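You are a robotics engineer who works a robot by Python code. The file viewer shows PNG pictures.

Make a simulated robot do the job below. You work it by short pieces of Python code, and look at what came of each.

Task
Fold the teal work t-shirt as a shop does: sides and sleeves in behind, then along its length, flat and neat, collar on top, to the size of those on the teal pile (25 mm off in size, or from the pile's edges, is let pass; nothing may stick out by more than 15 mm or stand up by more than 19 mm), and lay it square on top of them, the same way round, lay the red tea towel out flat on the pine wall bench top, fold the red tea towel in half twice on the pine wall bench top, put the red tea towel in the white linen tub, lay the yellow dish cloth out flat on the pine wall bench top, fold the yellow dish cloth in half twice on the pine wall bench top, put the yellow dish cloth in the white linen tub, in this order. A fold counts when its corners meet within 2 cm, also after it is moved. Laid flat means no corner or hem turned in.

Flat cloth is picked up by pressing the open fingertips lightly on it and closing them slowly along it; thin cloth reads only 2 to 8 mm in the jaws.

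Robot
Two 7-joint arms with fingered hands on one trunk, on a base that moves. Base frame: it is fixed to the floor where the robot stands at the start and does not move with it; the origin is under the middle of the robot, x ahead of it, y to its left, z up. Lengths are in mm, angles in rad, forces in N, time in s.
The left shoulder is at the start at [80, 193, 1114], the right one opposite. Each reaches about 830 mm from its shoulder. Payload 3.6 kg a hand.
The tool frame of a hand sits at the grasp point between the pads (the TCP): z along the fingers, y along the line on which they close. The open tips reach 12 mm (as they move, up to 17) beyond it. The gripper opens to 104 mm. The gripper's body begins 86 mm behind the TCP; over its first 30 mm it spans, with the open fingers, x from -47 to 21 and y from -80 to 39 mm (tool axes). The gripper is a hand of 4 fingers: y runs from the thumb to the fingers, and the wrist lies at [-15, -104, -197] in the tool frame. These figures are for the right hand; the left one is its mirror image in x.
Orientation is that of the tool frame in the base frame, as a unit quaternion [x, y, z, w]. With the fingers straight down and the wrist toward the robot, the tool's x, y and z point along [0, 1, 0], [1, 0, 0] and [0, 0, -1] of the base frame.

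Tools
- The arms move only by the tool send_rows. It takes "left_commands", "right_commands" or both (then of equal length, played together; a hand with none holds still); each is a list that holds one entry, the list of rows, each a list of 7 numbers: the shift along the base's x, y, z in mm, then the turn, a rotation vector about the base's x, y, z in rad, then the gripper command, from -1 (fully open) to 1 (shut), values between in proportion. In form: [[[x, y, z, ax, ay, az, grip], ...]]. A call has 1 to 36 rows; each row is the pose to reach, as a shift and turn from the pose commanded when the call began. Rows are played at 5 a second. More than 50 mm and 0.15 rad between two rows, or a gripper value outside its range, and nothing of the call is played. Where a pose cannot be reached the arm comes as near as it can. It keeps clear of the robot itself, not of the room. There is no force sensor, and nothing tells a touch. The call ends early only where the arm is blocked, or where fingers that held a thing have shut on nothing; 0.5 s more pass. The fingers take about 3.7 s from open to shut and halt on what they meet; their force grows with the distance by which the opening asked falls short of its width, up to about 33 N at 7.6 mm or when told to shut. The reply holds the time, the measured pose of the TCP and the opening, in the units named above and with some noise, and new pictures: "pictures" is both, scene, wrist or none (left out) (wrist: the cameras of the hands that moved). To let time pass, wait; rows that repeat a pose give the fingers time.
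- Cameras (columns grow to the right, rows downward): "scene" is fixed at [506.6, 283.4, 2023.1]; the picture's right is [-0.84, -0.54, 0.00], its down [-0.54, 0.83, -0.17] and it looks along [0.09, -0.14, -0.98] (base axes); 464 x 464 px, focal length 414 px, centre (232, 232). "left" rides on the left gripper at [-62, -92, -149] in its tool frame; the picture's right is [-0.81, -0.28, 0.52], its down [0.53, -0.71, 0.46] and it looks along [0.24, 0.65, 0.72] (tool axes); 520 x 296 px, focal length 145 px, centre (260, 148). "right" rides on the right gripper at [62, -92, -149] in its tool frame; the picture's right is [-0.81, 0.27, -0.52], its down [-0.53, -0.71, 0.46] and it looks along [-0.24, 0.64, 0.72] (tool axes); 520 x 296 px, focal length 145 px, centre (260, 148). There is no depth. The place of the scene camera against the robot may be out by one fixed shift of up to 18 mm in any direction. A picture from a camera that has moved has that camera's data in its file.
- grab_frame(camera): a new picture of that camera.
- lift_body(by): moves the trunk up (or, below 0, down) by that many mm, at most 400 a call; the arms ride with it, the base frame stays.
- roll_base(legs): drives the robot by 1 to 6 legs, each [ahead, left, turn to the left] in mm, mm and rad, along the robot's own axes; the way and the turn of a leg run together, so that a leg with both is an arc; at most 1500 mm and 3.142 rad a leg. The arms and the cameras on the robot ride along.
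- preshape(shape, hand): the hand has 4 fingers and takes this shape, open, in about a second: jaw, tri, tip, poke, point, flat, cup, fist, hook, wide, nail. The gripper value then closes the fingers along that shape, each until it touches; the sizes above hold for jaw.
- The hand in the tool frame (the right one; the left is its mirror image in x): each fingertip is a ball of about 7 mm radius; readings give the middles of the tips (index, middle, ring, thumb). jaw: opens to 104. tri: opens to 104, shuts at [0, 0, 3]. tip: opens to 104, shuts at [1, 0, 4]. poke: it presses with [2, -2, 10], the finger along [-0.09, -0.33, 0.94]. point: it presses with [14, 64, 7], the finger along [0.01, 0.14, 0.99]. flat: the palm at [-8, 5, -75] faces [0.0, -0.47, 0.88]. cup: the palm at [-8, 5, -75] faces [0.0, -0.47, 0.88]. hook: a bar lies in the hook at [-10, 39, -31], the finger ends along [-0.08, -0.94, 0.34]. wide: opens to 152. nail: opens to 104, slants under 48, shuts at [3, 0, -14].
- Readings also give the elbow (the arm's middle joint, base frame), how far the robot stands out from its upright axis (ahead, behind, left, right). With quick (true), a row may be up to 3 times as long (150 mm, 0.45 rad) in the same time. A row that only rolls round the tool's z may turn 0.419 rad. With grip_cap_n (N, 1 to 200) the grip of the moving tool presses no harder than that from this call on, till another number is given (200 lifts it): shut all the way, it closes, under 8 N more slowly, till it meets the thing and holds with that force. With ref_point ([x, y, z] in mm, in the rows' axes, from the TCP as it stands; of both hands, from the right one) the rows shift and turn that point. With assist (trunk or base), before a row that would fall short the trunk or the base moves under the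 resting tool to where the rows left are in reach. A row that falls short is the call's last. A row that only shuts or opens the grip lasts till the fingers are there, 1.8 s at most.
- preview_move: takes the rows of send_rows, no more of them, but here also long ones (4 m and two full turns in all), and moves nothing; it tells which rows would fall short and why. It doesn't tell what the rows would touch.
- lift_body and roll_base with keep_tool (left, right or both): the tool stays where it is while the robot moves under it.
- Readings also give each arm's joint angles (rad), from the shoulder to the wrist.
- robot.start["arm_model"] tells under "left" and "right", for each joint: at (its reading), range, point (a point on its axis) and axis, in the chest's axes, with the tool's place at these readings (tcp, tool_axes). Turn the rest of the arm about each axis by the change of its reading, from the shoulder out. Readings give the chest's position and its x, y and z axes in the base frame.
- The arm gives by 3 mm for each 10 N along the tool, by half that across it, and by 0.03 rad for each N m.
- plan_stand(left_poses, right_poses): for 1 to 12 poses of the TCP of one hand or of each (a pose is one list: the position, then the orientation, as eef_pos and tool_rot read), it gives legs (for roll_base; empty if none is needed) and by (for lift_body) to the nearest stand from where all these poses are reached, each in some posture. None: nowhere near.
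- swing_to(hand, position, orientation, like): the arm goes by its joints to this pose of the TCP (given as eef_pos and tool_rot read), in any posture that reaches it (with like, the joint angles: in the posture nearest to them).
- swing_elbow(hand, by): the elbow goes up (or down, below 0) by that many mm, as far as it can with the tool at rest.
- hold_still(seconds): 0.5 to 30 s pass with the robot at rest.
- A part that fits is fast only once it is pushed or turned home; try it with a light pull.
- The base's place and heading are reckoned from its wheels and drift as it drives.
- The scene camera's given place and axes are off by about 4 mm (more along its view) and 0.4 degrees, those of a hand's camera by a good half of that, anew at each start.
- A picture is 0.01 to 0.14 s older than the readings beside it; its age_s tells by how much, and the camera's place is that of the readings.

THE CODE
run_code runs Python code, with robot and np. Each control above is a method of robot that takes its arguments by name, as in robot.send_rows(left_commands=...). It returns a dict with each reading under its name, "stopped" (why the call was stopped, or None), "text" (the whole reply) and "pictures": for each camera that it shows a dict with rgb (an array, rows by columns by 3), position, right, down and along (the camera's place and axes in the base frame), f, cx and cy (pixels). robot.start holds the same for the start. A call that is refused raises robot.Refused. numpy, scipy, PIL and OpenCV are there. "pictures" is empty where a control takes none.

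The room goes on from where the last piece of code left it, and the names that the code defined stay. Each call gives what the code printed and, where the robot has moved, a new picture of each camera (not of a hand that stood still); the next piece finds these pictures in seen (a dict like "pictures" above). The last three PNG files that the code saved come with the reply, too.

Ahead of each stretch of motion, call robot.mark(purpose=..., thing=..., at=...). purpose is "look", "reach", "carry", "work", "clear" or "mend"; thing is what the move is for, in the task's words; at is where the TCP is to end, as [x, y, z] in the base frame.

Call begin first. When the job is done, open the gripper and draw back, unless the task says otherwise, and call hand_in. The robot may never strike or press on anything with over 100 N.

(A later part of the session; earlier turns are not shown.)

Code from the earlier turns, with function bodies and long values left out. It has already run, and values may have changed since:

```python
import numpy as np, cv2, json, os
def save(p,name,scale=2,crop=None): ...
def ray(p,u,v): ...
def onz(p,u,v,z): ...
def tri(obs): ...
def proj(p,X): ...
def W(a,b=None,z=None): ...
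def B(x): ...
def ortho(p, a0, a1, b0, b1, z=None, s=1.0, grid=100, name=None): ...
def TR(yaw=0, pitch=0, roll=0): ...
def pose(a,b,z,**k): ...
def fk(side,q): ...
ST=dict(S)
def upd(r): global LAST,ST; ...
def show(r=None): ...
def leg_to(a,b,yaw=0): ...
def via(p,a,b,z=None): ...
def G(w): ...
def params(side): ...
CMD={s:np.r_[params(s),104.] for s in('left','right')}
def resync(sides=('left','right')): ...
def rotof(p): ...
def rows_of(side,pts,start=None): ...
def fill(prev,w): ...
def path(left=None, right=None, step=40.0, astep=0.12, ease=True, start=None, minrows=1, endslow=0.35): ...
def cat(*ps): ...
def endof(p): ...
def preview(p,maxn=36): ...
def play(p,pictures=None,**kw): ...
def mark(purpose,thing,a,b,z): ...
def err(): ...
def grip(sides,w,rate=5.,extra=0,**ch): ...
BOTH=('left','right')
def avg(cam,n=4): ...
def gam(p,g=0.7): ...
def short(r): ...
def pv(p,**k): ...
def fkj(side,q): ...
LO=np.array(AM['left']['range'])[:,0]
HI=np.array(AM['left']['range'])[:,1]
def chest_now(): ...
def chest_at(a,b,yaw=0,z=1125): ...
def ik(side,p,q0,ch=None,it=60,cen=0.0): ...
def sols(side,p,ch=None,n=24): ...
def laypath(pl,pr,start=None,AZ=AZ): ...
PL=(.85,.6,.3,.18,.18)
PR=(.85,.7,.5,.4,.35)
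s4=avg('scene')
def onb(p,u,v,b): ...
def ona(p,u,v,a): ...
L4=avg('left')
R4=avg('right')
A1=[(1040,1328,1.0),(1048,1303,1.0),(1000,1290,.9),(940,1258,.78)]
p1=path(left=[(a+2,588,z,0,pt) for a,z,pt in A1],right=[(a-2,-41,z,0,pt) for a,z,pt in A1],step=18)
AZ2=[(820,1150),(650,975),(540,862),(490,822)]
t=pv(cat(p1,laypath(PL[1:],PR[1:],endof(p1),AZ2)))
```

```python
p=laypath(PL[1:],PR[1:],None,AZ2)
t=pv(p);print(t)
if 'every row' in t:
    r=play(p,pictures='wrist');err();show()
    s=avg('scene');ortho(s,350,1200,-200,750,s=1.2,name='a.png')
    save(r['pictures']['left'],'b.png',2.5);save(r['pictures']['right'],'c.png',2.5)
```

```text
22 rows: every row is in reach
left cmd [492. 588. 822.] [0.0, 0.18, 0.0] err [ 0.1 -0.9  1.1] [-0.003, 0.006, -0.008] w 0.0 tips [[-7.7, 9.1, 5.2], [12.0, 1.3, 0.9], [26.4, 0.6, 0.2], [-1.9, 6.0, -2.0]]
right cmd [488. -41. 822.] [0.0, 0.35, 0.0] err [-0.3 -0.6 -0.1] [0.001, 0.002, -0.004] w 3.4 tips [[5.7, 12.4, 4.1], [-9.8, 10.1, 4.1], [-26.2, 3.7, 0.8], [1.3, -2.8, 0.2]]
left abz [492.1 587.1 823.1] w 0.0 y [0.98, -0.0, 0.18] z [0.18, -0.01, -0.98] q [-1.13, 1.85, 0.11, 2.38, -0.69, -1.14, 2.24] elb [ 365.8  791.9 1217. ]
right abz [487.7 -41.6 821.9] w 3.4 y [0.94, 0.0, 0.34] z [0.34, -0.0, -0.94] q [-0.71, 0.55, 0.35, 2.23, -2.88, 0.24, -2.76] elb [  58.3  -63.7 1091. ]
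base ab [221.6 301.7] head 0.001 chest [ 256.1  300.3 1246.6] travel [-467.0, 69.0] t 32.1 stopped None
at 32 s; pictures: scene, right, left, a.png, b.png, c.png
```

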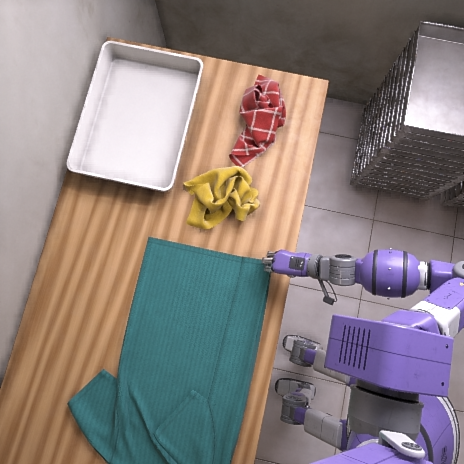

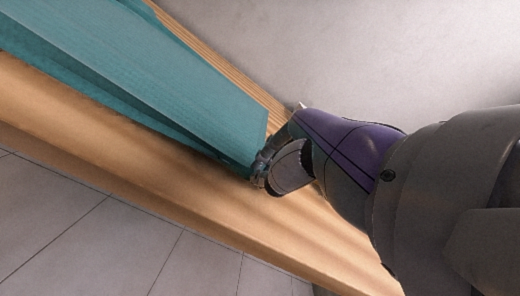

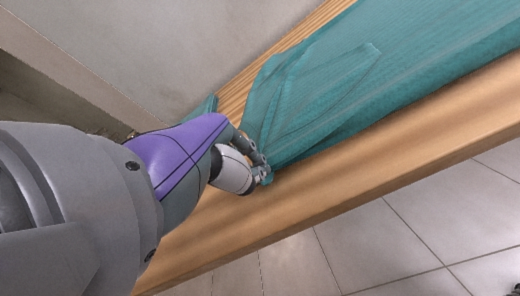

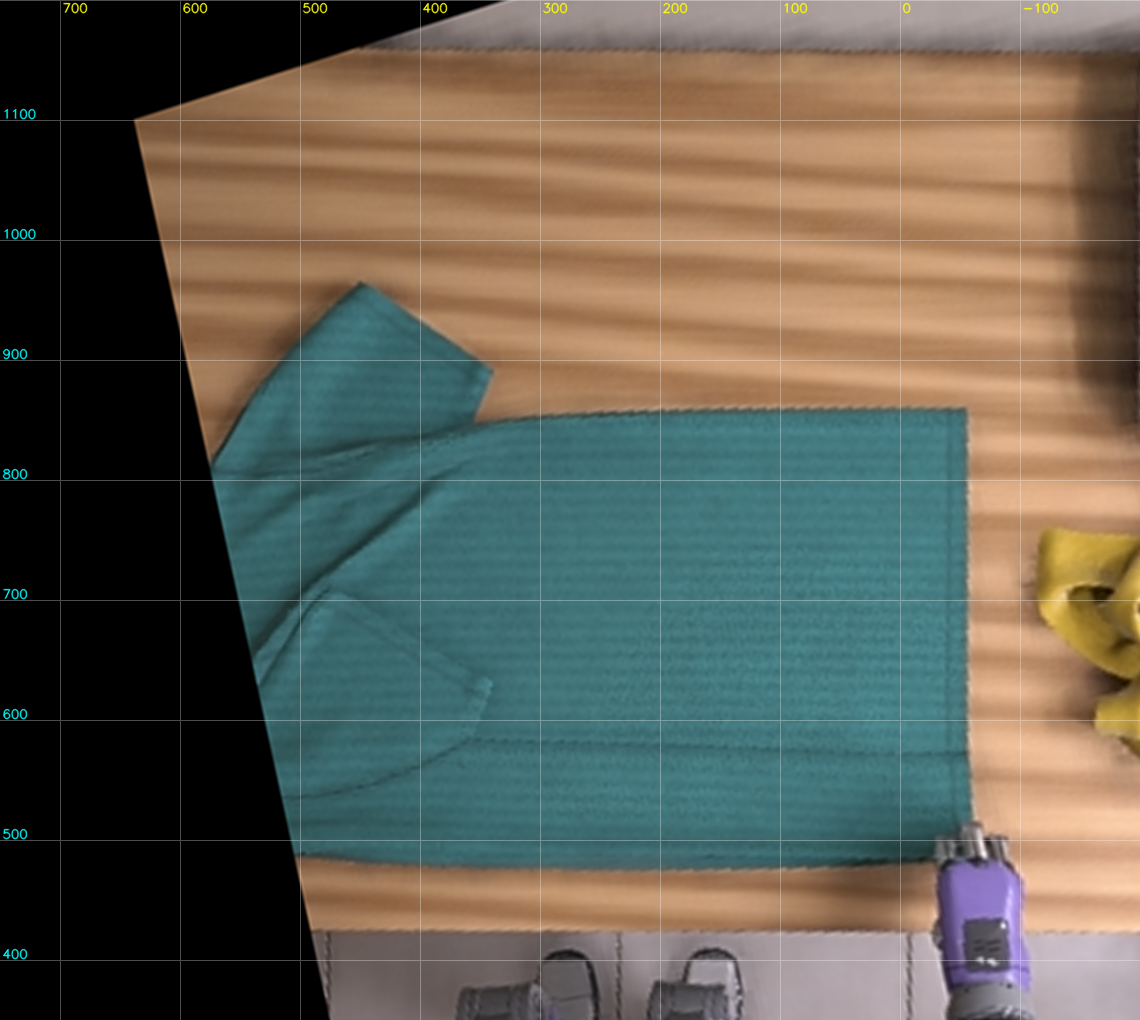

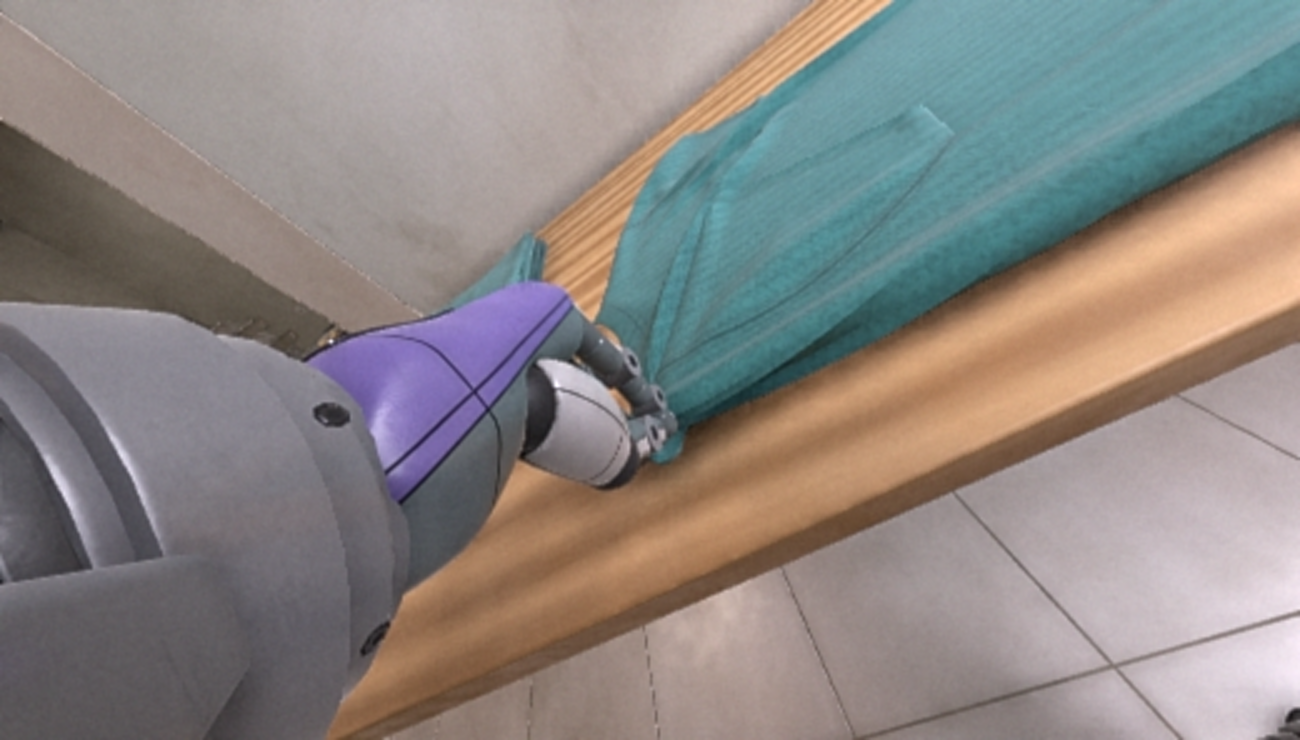

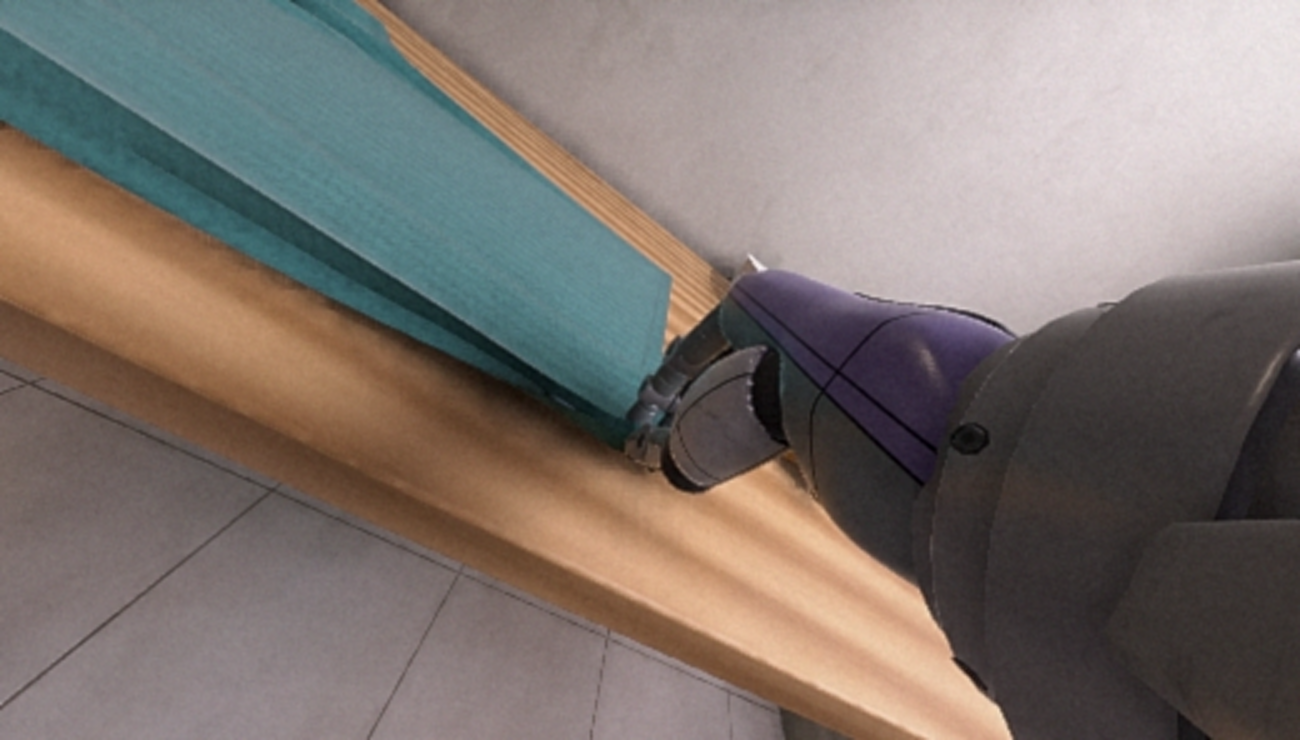

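```python
mark('clear','teal work t-shirt',560,590,950)
p0=grip(BOTH,28,7,extra=1)
p1=path(left=[(490,590,850,0,.18,0,34),(560,590,960,0,.1,0,50)],right=[(484,-44,850,0,.35,0,34),(560,-44,960,0,.3,0,50)],step=30,start=endof(p0))
p=cat(p0,p1);t=pv(p);print(t)
if 'every row' in t:
    r=play(p,pictures='wrist');err();show()
    s=avg('scene');ortho(s,350,1200,-200,750,s=1.2,name='a.png')
    L5=avg('left');R5=avg('right');save(L5,'b.png',2.5);save(R5,'c.png',2.5)
```

```text
13 rows: left hand would fall short: row 8, 9, 10, 11, 12, 13 (row 8: joint 4 at its end (1 is at the shoulder); short by 18.0 mm and 0.0 rad; the last pose is in reach with the trunk moved by 50.0 mm; with assist the robot looks for a pla
at 32 s; pictures: scene
```

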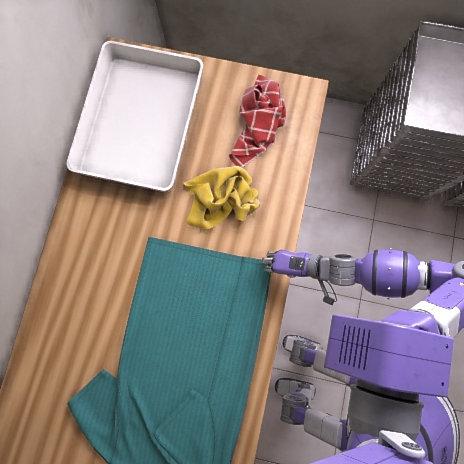

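```python
p1=path(left=[(494,600,848,0,.18,0,34),(570,625,900,0,.15,0,42),(690,640,1000,0,.1,0,50)],right=[(486,-48,848,0,.35,0,34),(560,-55,900,0,.35,0,42),(690,-55,960,0,.3,0,50)],step=30,start=endof(p0))
p=cat(p0,p1);t=pv(p);print(t)
if 'every row' in t:
    r=play(p,pictures='wrist');err();show()
    s=avg('scene');ortho(s,350,1200,-200,750,s=1.2,name='a.png')
    L5=avg('left');R5=avg('right');save(L5,'b.png',2.5);save(R5,'c.png',2.5)
```

```text
17 rows: every row is in reach
left cmd [ 690.  640. 1000.] [0.0, 0.1, 0.0] err [-0.2 -0.7  0.5] [-0.005, 0.004, 0.001] w 47.3 tips [[-6.0, 30.7, 4.5], [11.1, 31.5, 3.8], [27.2, 32.0, -0.6], [-0.8, -31.9, 2.2]]
right cmd [690. -55. 960.] [0.0, 0.3, 0.0] err [ 0.2 -0.7 -0.6] [-0.001, 0.0, 0.0] w 48.1 tips [[6.7, 32.5, 3.4], [-10.8, 31.2, 4.0], [-26.7, 32.8, 0.1], [0.0, -32.1, 3.0]]
left abz [ 689.8  639.3 1000.5] w 47.3 y [0.99, -0.0, 0.1] z [0.1, 0.0, -0.99] q [-0.15, 2.4, -0.19, 2.15, 0.06, -0.35, 2.32] elb [ 410.   707.9 1424. ]
right abz [690.2 -55.7 959.4] w 48.1 y [0.96, -0.0, 0.3] z [0.3, -0.0, -0.96] q [0.04, 1.16, 0.13, 2.15, -2.56, 0.8, -2.45] elb [ 263.6 -179.5 1116. ]
base ab [221.6 301.7] head 0.001 chest [ 255.4  300.4 1247.6] travel [-467.0, 69.0] t 37.6 stopped None
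at 38 s; pictures: scene, right, left, a.png, b.png, c.png
```

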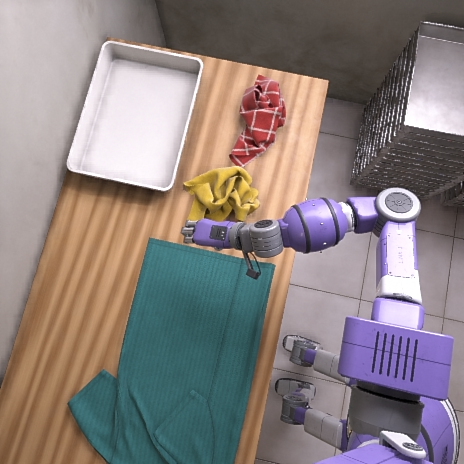

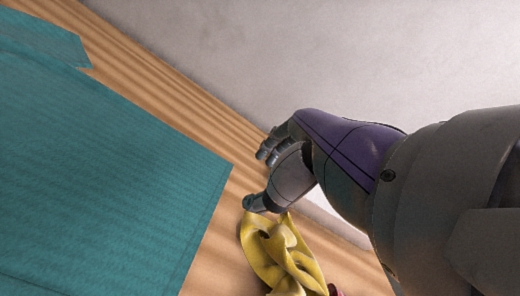

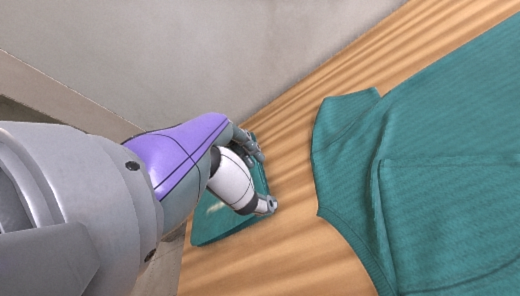

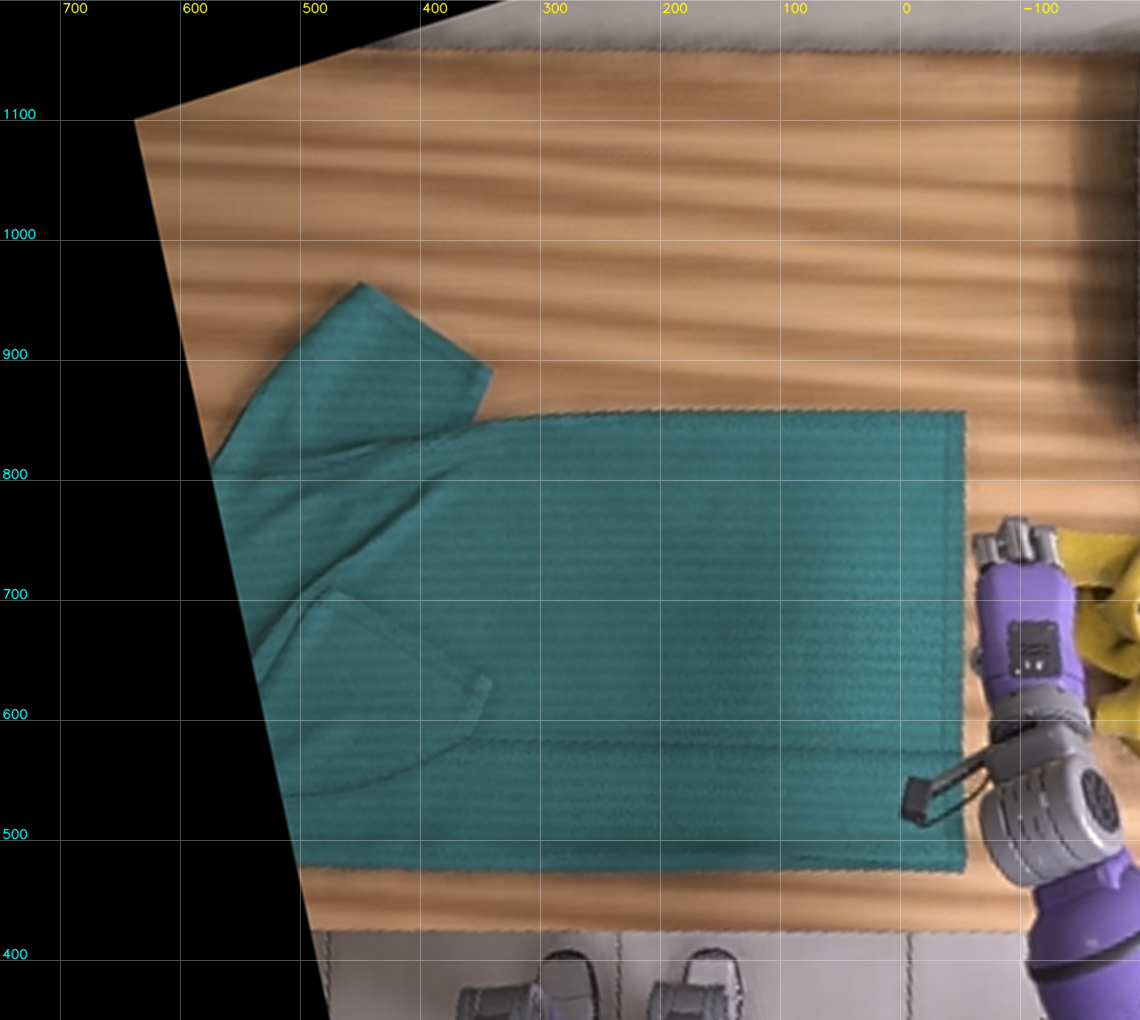

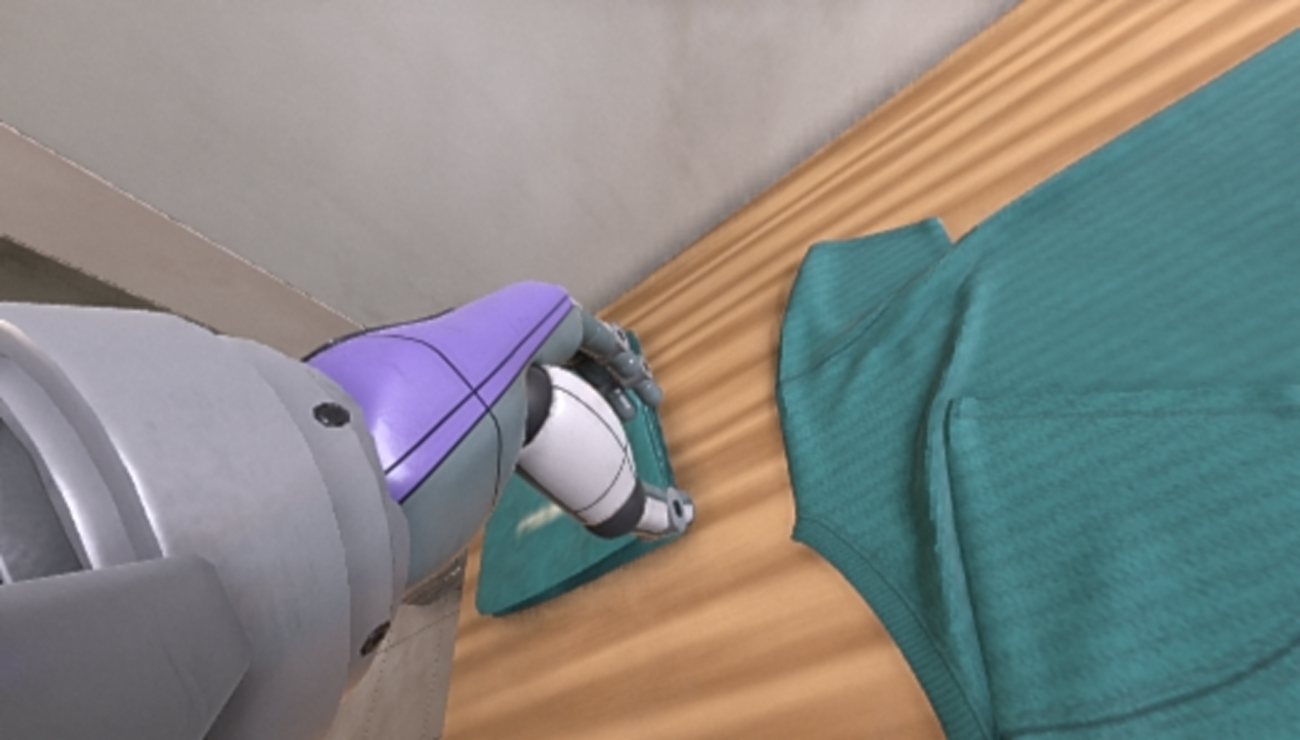

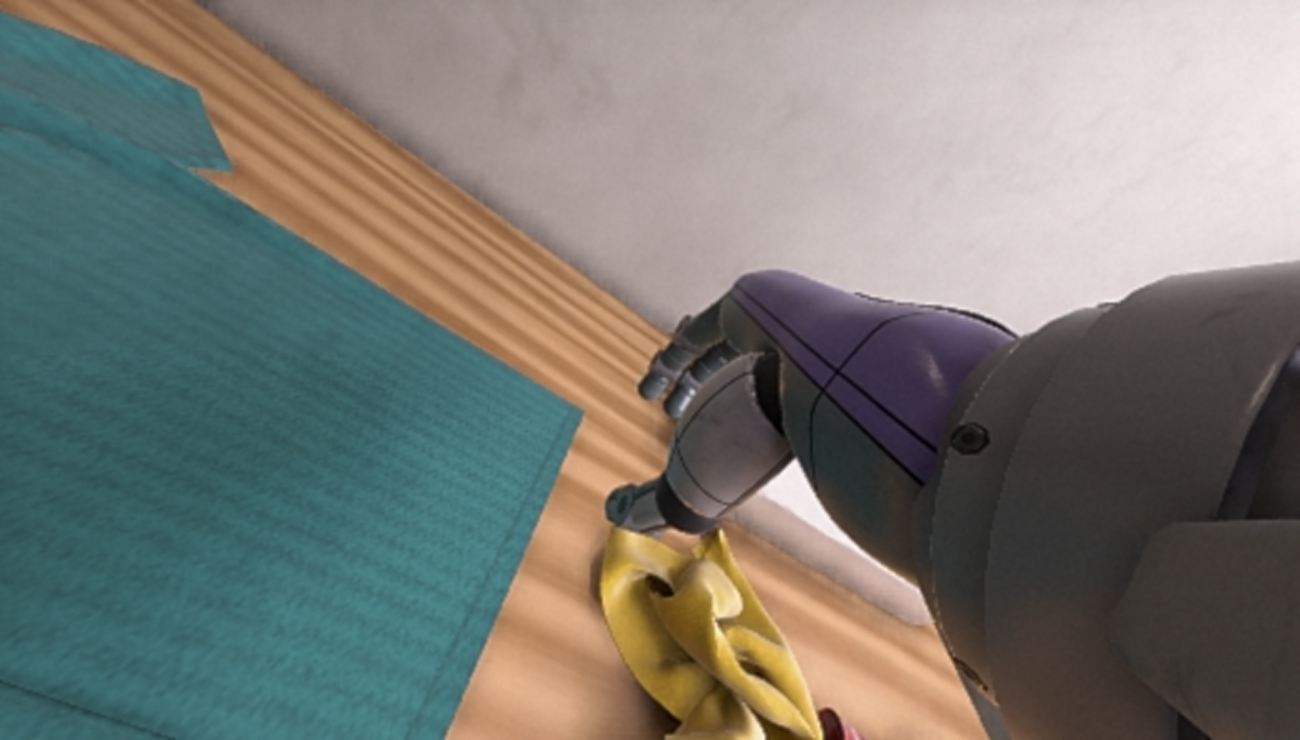

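```python
s5=s
ortho(L5,500,1050,250,1050,z=805,s=1.6,grid=50,name='a.png');ortho(R5,500,1050,-150,650,z=805,s=1.6,grid=50,name='b.png')
```

```text
at 38 s; pictures: a.png, b.png
```

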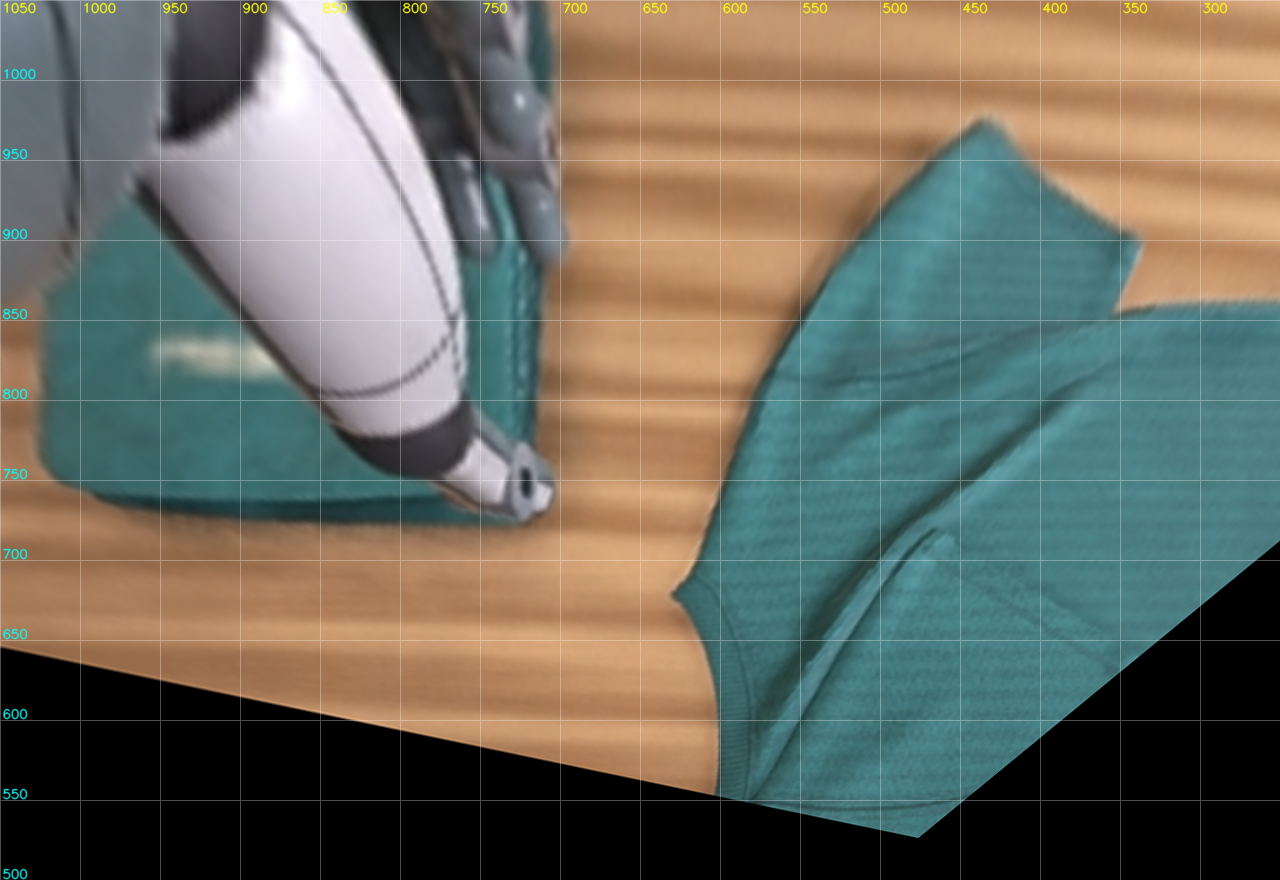

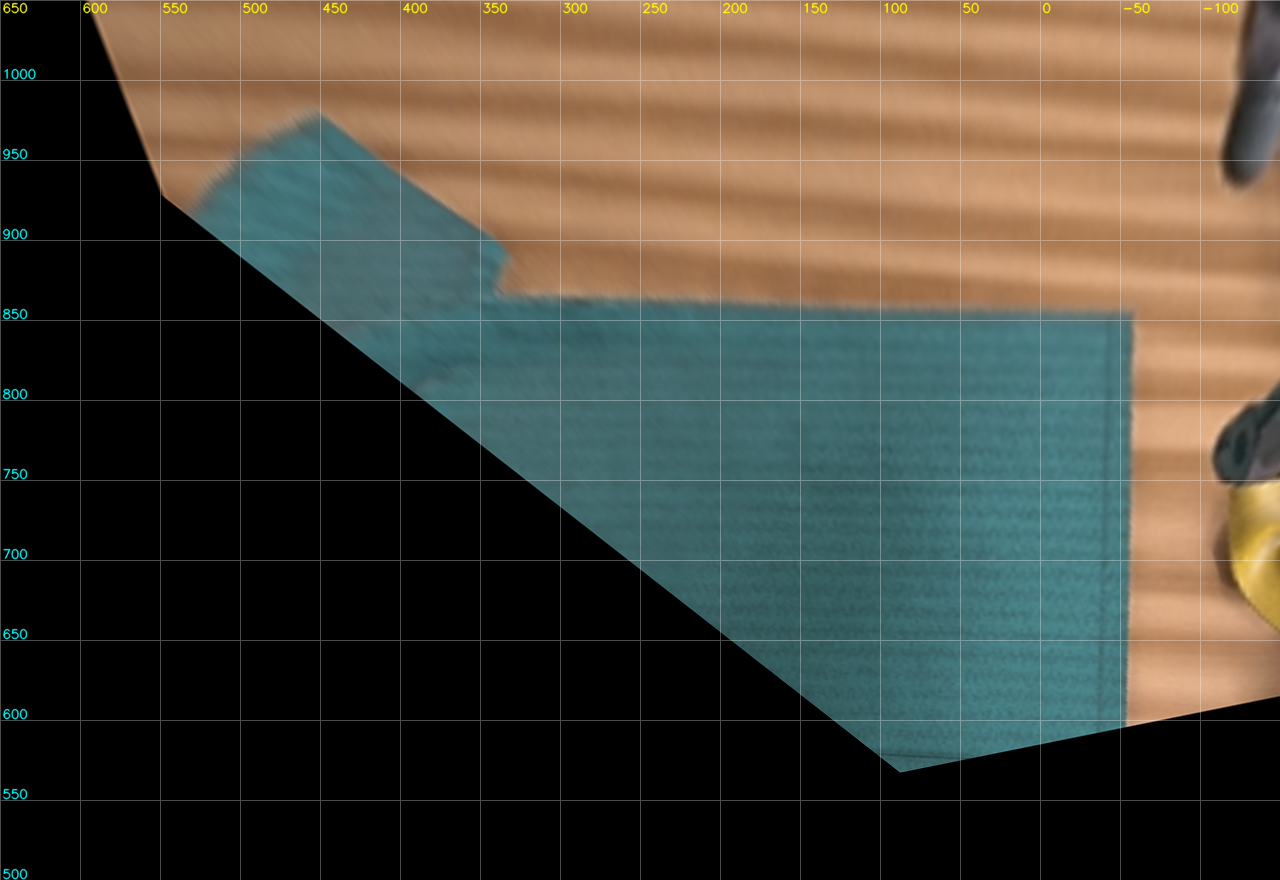

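```python
QN={'left':np.array([0.7,0.7,-0.4,1.8,0.6,-1.0,0.4]),'right':np.array([0.7,0.7,-0.4,1.8,0.6,-1.0,0.2])}
def track(side,pts,ch=None,q0=None,verbose=False):
    q=QN[side] if q0 is None else np.array(q0);worst=(9,None);E=0;qs=[]
    for i,p in enumerate(pts):
        q,e,el=ik(side,p,q,ch,it=40 if i==0 else 16,cen=.25);E=max(E,e);mg=np.minimum(q-LO,HI-q);qs.append(q)
        if mg.min()<worst[0]:worst=(round(float(mg.min()),2),i,int(mg.argmin())+1)
        if verbose:print(np.round(p[:3]),np.round(q,2).tolist(),round(e,1),el)
    return round(E,1),worst,np.round(qs[0],2).tolist(),np.round(qs[-1],2).tolist()
def arc(a0,a1,b0,b1,h,z0,z1,p0,p1,n=14,w=0,yaw=0):
    t=np.linspace(0,np.pi,n);k=(1-np.cos(t))/2
    return np.stack([a0+(a1-a0)*k,b0+(b1-b0)*k,z0+(z1-z0)*k+h*np.sin(t),0*k+yaw,p0+(p1-p0)*np.minimum(1,t/np.pi*1.3),0*k,0*k+w],1)
for st in [(221,301,0,1247),(275,301,0,1247),(275,240,0,1247),(265,220,0,1247),(221,301,0,1170),(221,220,0,1170)]:
    ch=chest_at(*st)
    print(st,track('left',arc(968,570,462,462,175,812,828,0,.7),ch),track('right',arc(835,700,-35,-35,65,812,822,0,.5),ch))
```

```text
(221, 301, 0, 1247) (1337.4, (0.0, 2, 5), [1.46, 0.16, -1.34, 0.43, 0.9, -0.65, 0.49], [2.96, 2.57, 2.08, 0.03, 1.87, -1.01, -3.0]) (0.0, (0.6, 10, 4), [0.98, 0.65, -0.55, 1.15, 0.7, -0.88, 0.18], [0.08, 0.74, -0.09, 1.83, 0.01, -0.36, 0.74])
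(275, 301, 0, 1247) (52.7, (0.0, 8, 4), [1.29, 0.22, -0.79, 0.71, 0.49, -0.82, 0.4], [-0.25, 0.74, -0.69, 2.18, -1.46, -0.91, 1.8]) (0.0, (0.45, 9, 4), [0.79, 0.78, -0.5, 1.44, 0.67, -0.91, 0.32], [-0.15, 0.71, 0.04, 1.96, -0.05, -0.32, 0.75])
(275, 240, 0, 1247) (46.4, (0.0, 8, 4), [1.28, 0.3, -0.72, 0.69, 0.58, -0.79, 0.24], [-0.4, 0.85, -0.48, 2.17, -1.5, -0.83, 1.99]) (0.0, (0.36, 9, 4), [0.8, 0.7, -0.57, 1.53, 0.52, -1.0, 0.48], [-0.09, 0.66, -0.12, 2.05, -0.31, -0.48, 0.94])
(265, 220, 0, 1247) (24.2, (0.0, 8, 4), [1.35, 0.26, -0.67, 0.5, 0.64, -0.73, 0.09], [-0.53, 0.53, -0.1, 2.15, -1.68, -0.41, 2.05]) (0.0, (0.37, 9, 4), [0.85, 0.65, -0.6, 1.5, 0.49, -1.02, 0.5], [-0.02, 0.65, -0.2, 2.05, -0.35, -0.54, 0.97])
(221, 301, 0, 1170) (124.5, (0.0, 8, 4), [1.6, 0.17, -0.76, 0.58, 0.56, -0.91, 0.3], [-0.06, 0.81, -0.63, 2.45, -1.14, -0.97, 1.47]) (0.0, (0.35, 10, 4), [1.13, 0.82, -0.59, 1.44, 0.77, -1.06, 0.33], [0.06, 1.01, -0.01, 2.11, -0.03, -0.54, 1.03])
(221, 220, 0, 1170) (104.6, (0.0, 8, 4), [1.6, 0.27, -0.66, 0.52, 0.65, -0.88, 0.09], [0.07, 1.3, -0.81, 2.42, -1.15, -1.16, 1.95]) (0.0, (0.24, 11, 4), [1.16, 0.72, -0.68, 1.55, 0.62, -1.16, 0.53], [0.27, 0.93, -0.31, 2.22, -0.2, -0.79, 1.1])
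at 38 s; pictures: none, as the robot has not moved
```

```python
def fold2(start,aL=970,bL=462,aR=835,bR=-35):
    Lw=[(aL-8,bL,850,0,.1),(aL-70,bL,915,0,.35),(770,bL,935,0,.75),(665,bL,900,0,.85),(595,bL,855,0,.8),(568,bL,832,0,.7)]
    Rw=[(aR,bR,820,0,.03),(aR-8,bR,840,0,.1),(aR-40,bR,862,0,.3),(750,bR,862,0,.5),(715,bR,842,0,.55),(700,bR,824,0,.5)]
    return path(left=Lw,right=Rw,step=28,start=start)
st0={'left':np.array([970,462,812,0,0,0,0.]),'right':np.array([835,-35,812,0,0,0,0.])}
f=fold2(st0)
for st in [(275,301,0,1247),(275,240,0,1247),(275,200,0,1247),(290,200,0,1247),(290,240,0,1247)]:
    ch=chest_at(*st)
    print(st,track('left',f['left'],ch),track('right',f['right'],ch))
```

```text
(275, 301, 0, 1247) (0.0, (0.26, 12, 4), [1.27, 0.26, -0.79, 0.83, 0.46, -0.85, 0.46], [-0.25, 0.76, -0.7, 2.19, -1.46, -0.93, 1.79]) (0.0, (0.53, 15, 4), [0.78, 0.78, -0.5, 1.45, 0.66, -0.91, 0.33], [-0.15, 0.7, 0.05, 1.97, -0.03, -0.33, 0.73])
(275, 240, 0, 1247) (0.0, (0.27, 12, 4), [1.25, 0.35, -0.72, 0.81, 0.55, -0.82, 0.3], [-0.56, 0.06, 0.12, 2.18, -0.53, 0.1, 0.65]) (0.0, (0.44, 15, 4), [0.8, 0.7, -0.56, 1.54, 0.52, -0.99, 0.48], [-0.09, 0.65, -0.1, 2.06, -0.27, -0.48, 0.89])
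(275, 200, 0, 1247) (0.0, (0.3, 12, 4), [1.26, 0.39, -0.67, 0.76, 0.63, -0.79, 0.18], [-0.57, 0.16, 0.2, 2.15, -0.39, 0.13, 0.64]) (0.0, (0.4, 15, 4), [0.82, 0.64, -0.61, 1.58, 0.43, -1.05, 0.56], [-0.04, 0.61, -0.23, 2.09, -0.4, -0.58, 0.96])
(290, 200, 0, 1247) (0.0, (0.27, 12, 4), [1.19, 0.44, -0.68, 0.91, 0.6, -0.84, 0.25], [-0.61, 0.14, 0.21, 2.16, -0.36, 0.17, 0.61]) (0.0, (0.37, 15, 4), [0.77, 0.67, -0.6, 1.64, 0.42, -1.06, 0.59], [-0.1, 0.61, -0.2, 2.12, -0.43, -0.56, 0.97])
(290, 240, 0, 1247) (0.0, (0.24, 12, 4), [1.2, 0.4, -0.73, 0.95, 0.53, -0.87, 0.36], [-0.61, 0.05, 0.13, 2.19, -0.46, 0.15, 0.58]) (0.0, (0.4, 15, 4), [0.75, 0.73, -0.55, 1.61, 0.51, -1.0, 0.51], [-0.15, 0.63, -0.08, 2.09, -0.3, -0.46, 0.89])
at 38 s; pictures: none, as the robot has not moved
```

```python
for z in (800,900,1000): print(z,B(onz(s5,339,378,z)),B(onz(s5,346,318,z)))
def drive(a,b,yaw=0,**k):
    x0,y0,h0=ST['robot x, y, heading'];old={s:params(s) for s in BOTH}
    r=upd(robot.roll_base(legs=[leg_to(a,b,yaw)],**k));resync()
    if r['stopped']:print('STOPPED',r['stopped'])
    return r
def swing(side,p,like=None):
    if like is None: like=ik(side,np.array(p,float),QN[side],cen=.25)[0]
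    r=upd(robot.swing_to(hand=side,position=[float(v) for v in W(p[:3])],orientation=[float(v) for v in rotof(p).as_quat()],like=[float(v) for v in like]))
    CMD[side][:6]=p[:6]
    if r['stopped']:print('STOPPED',r['stopped']);resync([side])
    return r
mark('reach','teal work t-shirt',750,565,815)
drive(280,260);show()
print(ik('left',np.array([752,560,905,0,0,0.]),QN['left'],cen=.25),ik('right',np.array([830,-35,905,0,0,0.]),QN['right'],cen=.25))
```

```text
800 [235.6 221.2 800. ] [243.9  53.2 800. ]
900 [263.2 210.1 900. ] [270.9  55.9 900. ]
1000 [ 290.9  199.1 1000. ] [ 297.8   58.6 1000. ]
left abz [751.  594.8 999.9] w 47.3 y [0.99, -0.01, 0.1] z [0.1, 0.0, -0.99] q [-0.15, 2.4, -0.19, 2.14, 0.06, -0.35, 2.32] elb [ 470.7  664.7 1424. ]
right abz [ 746.9 -100.3  958.8] w 48.4 y [0.96, -0.01, 0.3] z [0.3, -0.0, -0.96] q [0.04, 1.16, 0.13, 2.15, -2.56, 0.8, -2.45] elb [ 319.3 -221.9 1116. ]
base ab [278.7 258.2] head -0.006 chest [ 314.5  258.2 1247.5] travel [-467.0, 69.0] t 39.0 stopped None
(array([ 0.7,  1.2, -0.6,  2. ,  0.7, -1.1,  0.8]), 0.0038681366977009017, array([ 404.5,  731.2, 1119.9])) (array([ 1. ,  0.9, -0.7,  1.7,  0.7, -1.1,  0.6]), 0.004647293113760395, array([ 465.5, -177.2, 1093.5]))
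at 39 s; pictures: scene, right, left
```

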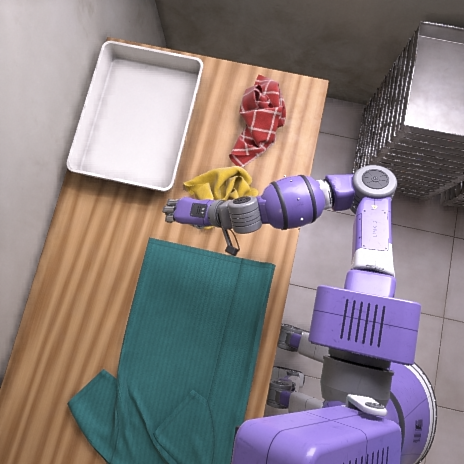

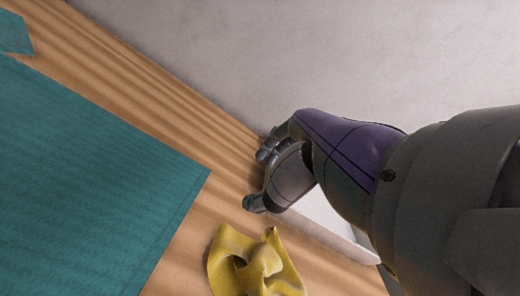

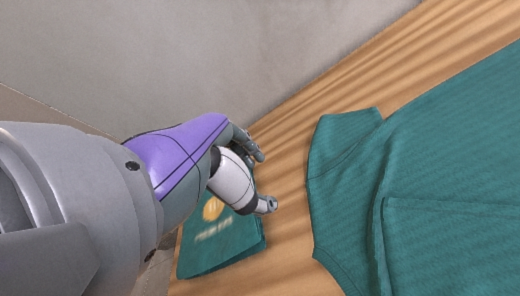

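```python
swing('left',np.array([745,560,905,0,0,0.]));show()
swing('right',np.array([830,-35,905,0,0,0.]));show()
L6=avg('left');R6=avg('right')
ortho(L6,600,1050,250,750,z=805,s=2,grid=50,name='a.png');ortho(R6,600,1050,-150,350,z=803,s=2,grid=50,name='b.png')
```

```text
left abz [745.6 559.2 904.4] w 47.3 y [1.0, -0.0, 0.0] z [0.0, 0.0, -1.0] q [0.67, 1.18, -0.57, 2.06, 0.68, -1.06, 0.79] elb [ 399.   732.3 1120. ]
right abz [ 746.6 -100.2  959.5] w 48.4 y [0.96, -0.01, 0.3] z [0.3, -0.0, -0.96] q [0.04, 1.16, 0.13, 2.15, -2.56, 0.8, -2.45] elb [ 319.3 -221.9 1117. ]
base ab [278.8 258. ] head -0.006 chest [ 313.7  258.4 1247.8] travel [-467.0, 69.0] t 41.7 stopped None
left abz [745.7 560.  904.9] w 47.3 y [1.0, -0.0, 0.0] z [0.0, 0.0, -1.0] q [0.67, 1.18, -0.57, 2.06, 0.68, -1.06, 0.79] elb [ 399.   732.3 1121. ]
right abz [830.3 -35.4 904.9] w 48.4 y [1.0, 0.0, -0.0] z [-0.0, -0.0, -1.0] q [0.98, 0.93, -0.7, 1.73, 0.72, -1.11, 0.59] elb [ 464.5 -174.  1089. ]
base ab [278.8 258. ] head -0.006 chest [ 313.7  258.4 1247.9] travel [-467.0, 69.0] t 46.2 stopped None
at 46 s; pictures: scene, right, left, a.png, b.png
```

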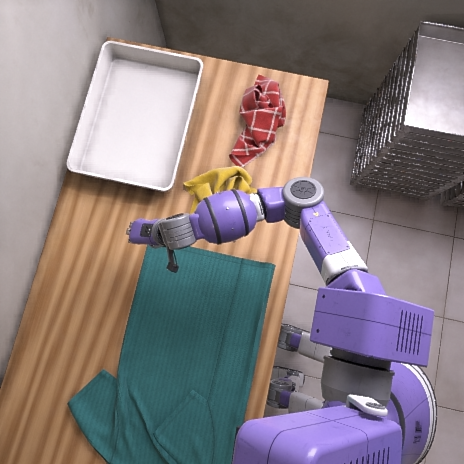

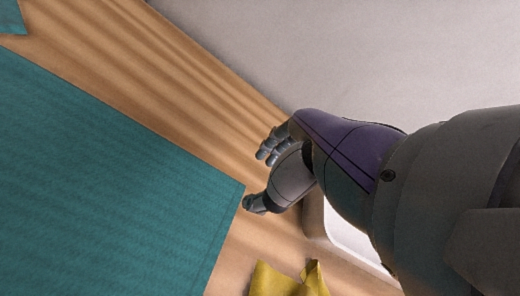

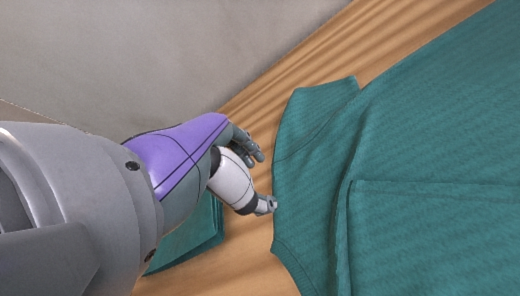

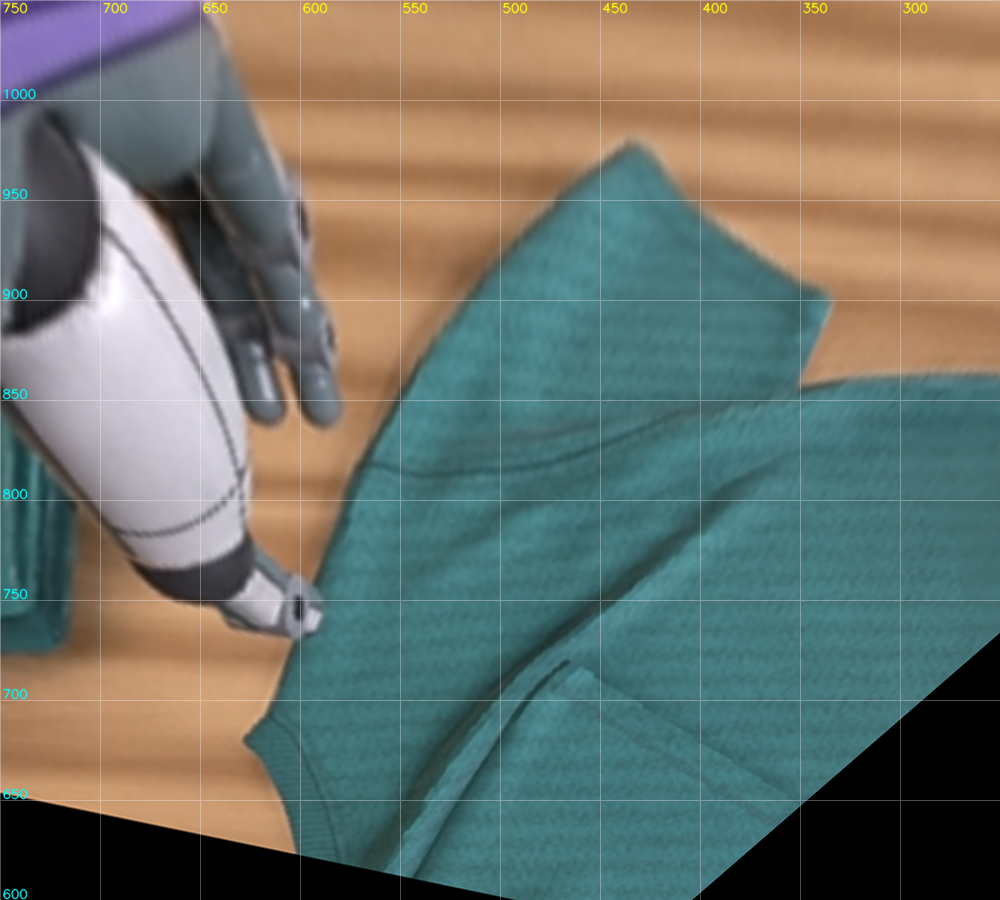

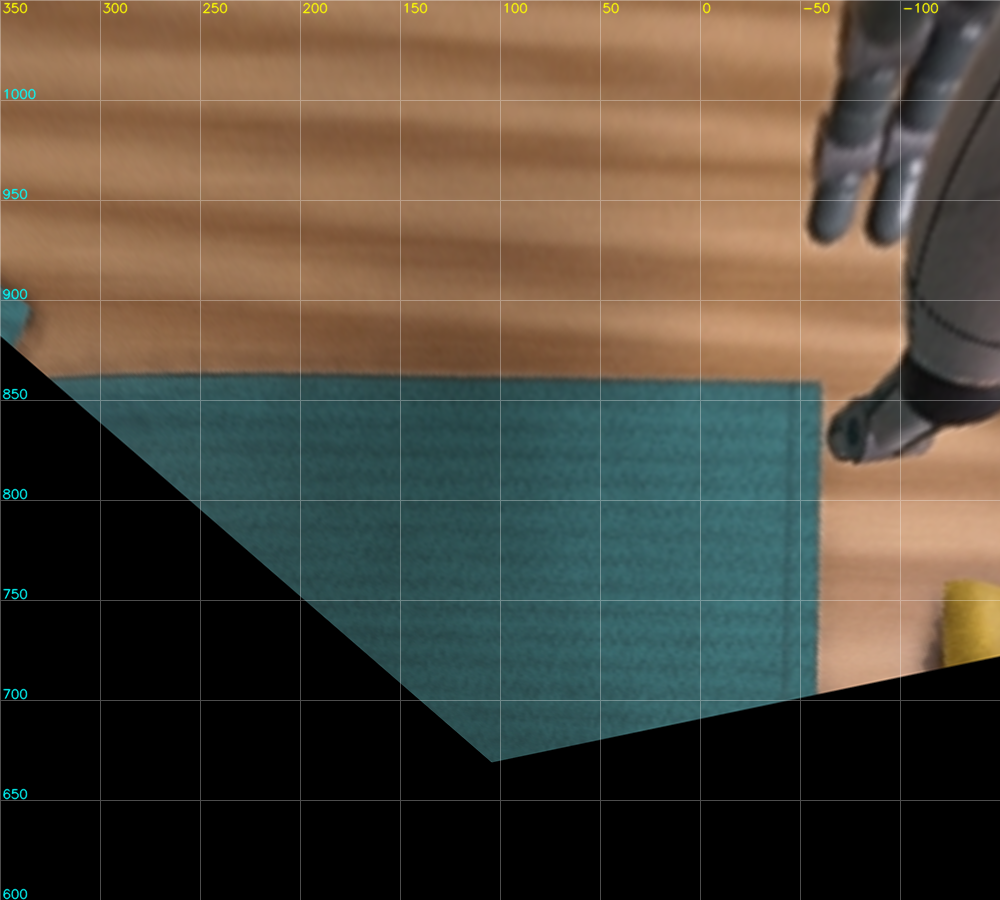

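```python
mark('work','teal work t-shirt',772,577,812)
p=path(left=[(753,554,830,0,.015),(754,554,812)],step=25)
p=cat(p,path(left=[(772,576,812)],step=8,start=endof(p)))
r=play(p,pictures='wrist');err()
s=avg('scene');ortho(s,450,1050,-100,650,s=1.6,grid=50,name='a.png');ortho(avg('left'),650,1050,300,750,z=805,s=2,grid=50,name='b.png')
```

```text
left cmd [772. 576. 812.] [0.0, 0.02, 0.0] err [-0.2 -1.5  1.7] [-0.002, -0.005, 0.002] w 50.4 tips [[-5.6, 32.3, 3.8], [11.1, 32.3, 3.0], [27.2, 32.0, -0.6], [-0.9, -32.8, 2.4]]
right cmd [830. -35. 905.] [0.0, 0.0, 0.0] err [-0.  -0.7  0. ] [0.0, -0.002, -0.001] w 48.4 tips [[6.7, 32.5, 3.4], [-10.8, 31.2, 4.0], [-26.7, 32.8, 0.1], [0.0, -32.1, 3.0]]
at 49 s; pictures: scene, left, a.png, b.png
```

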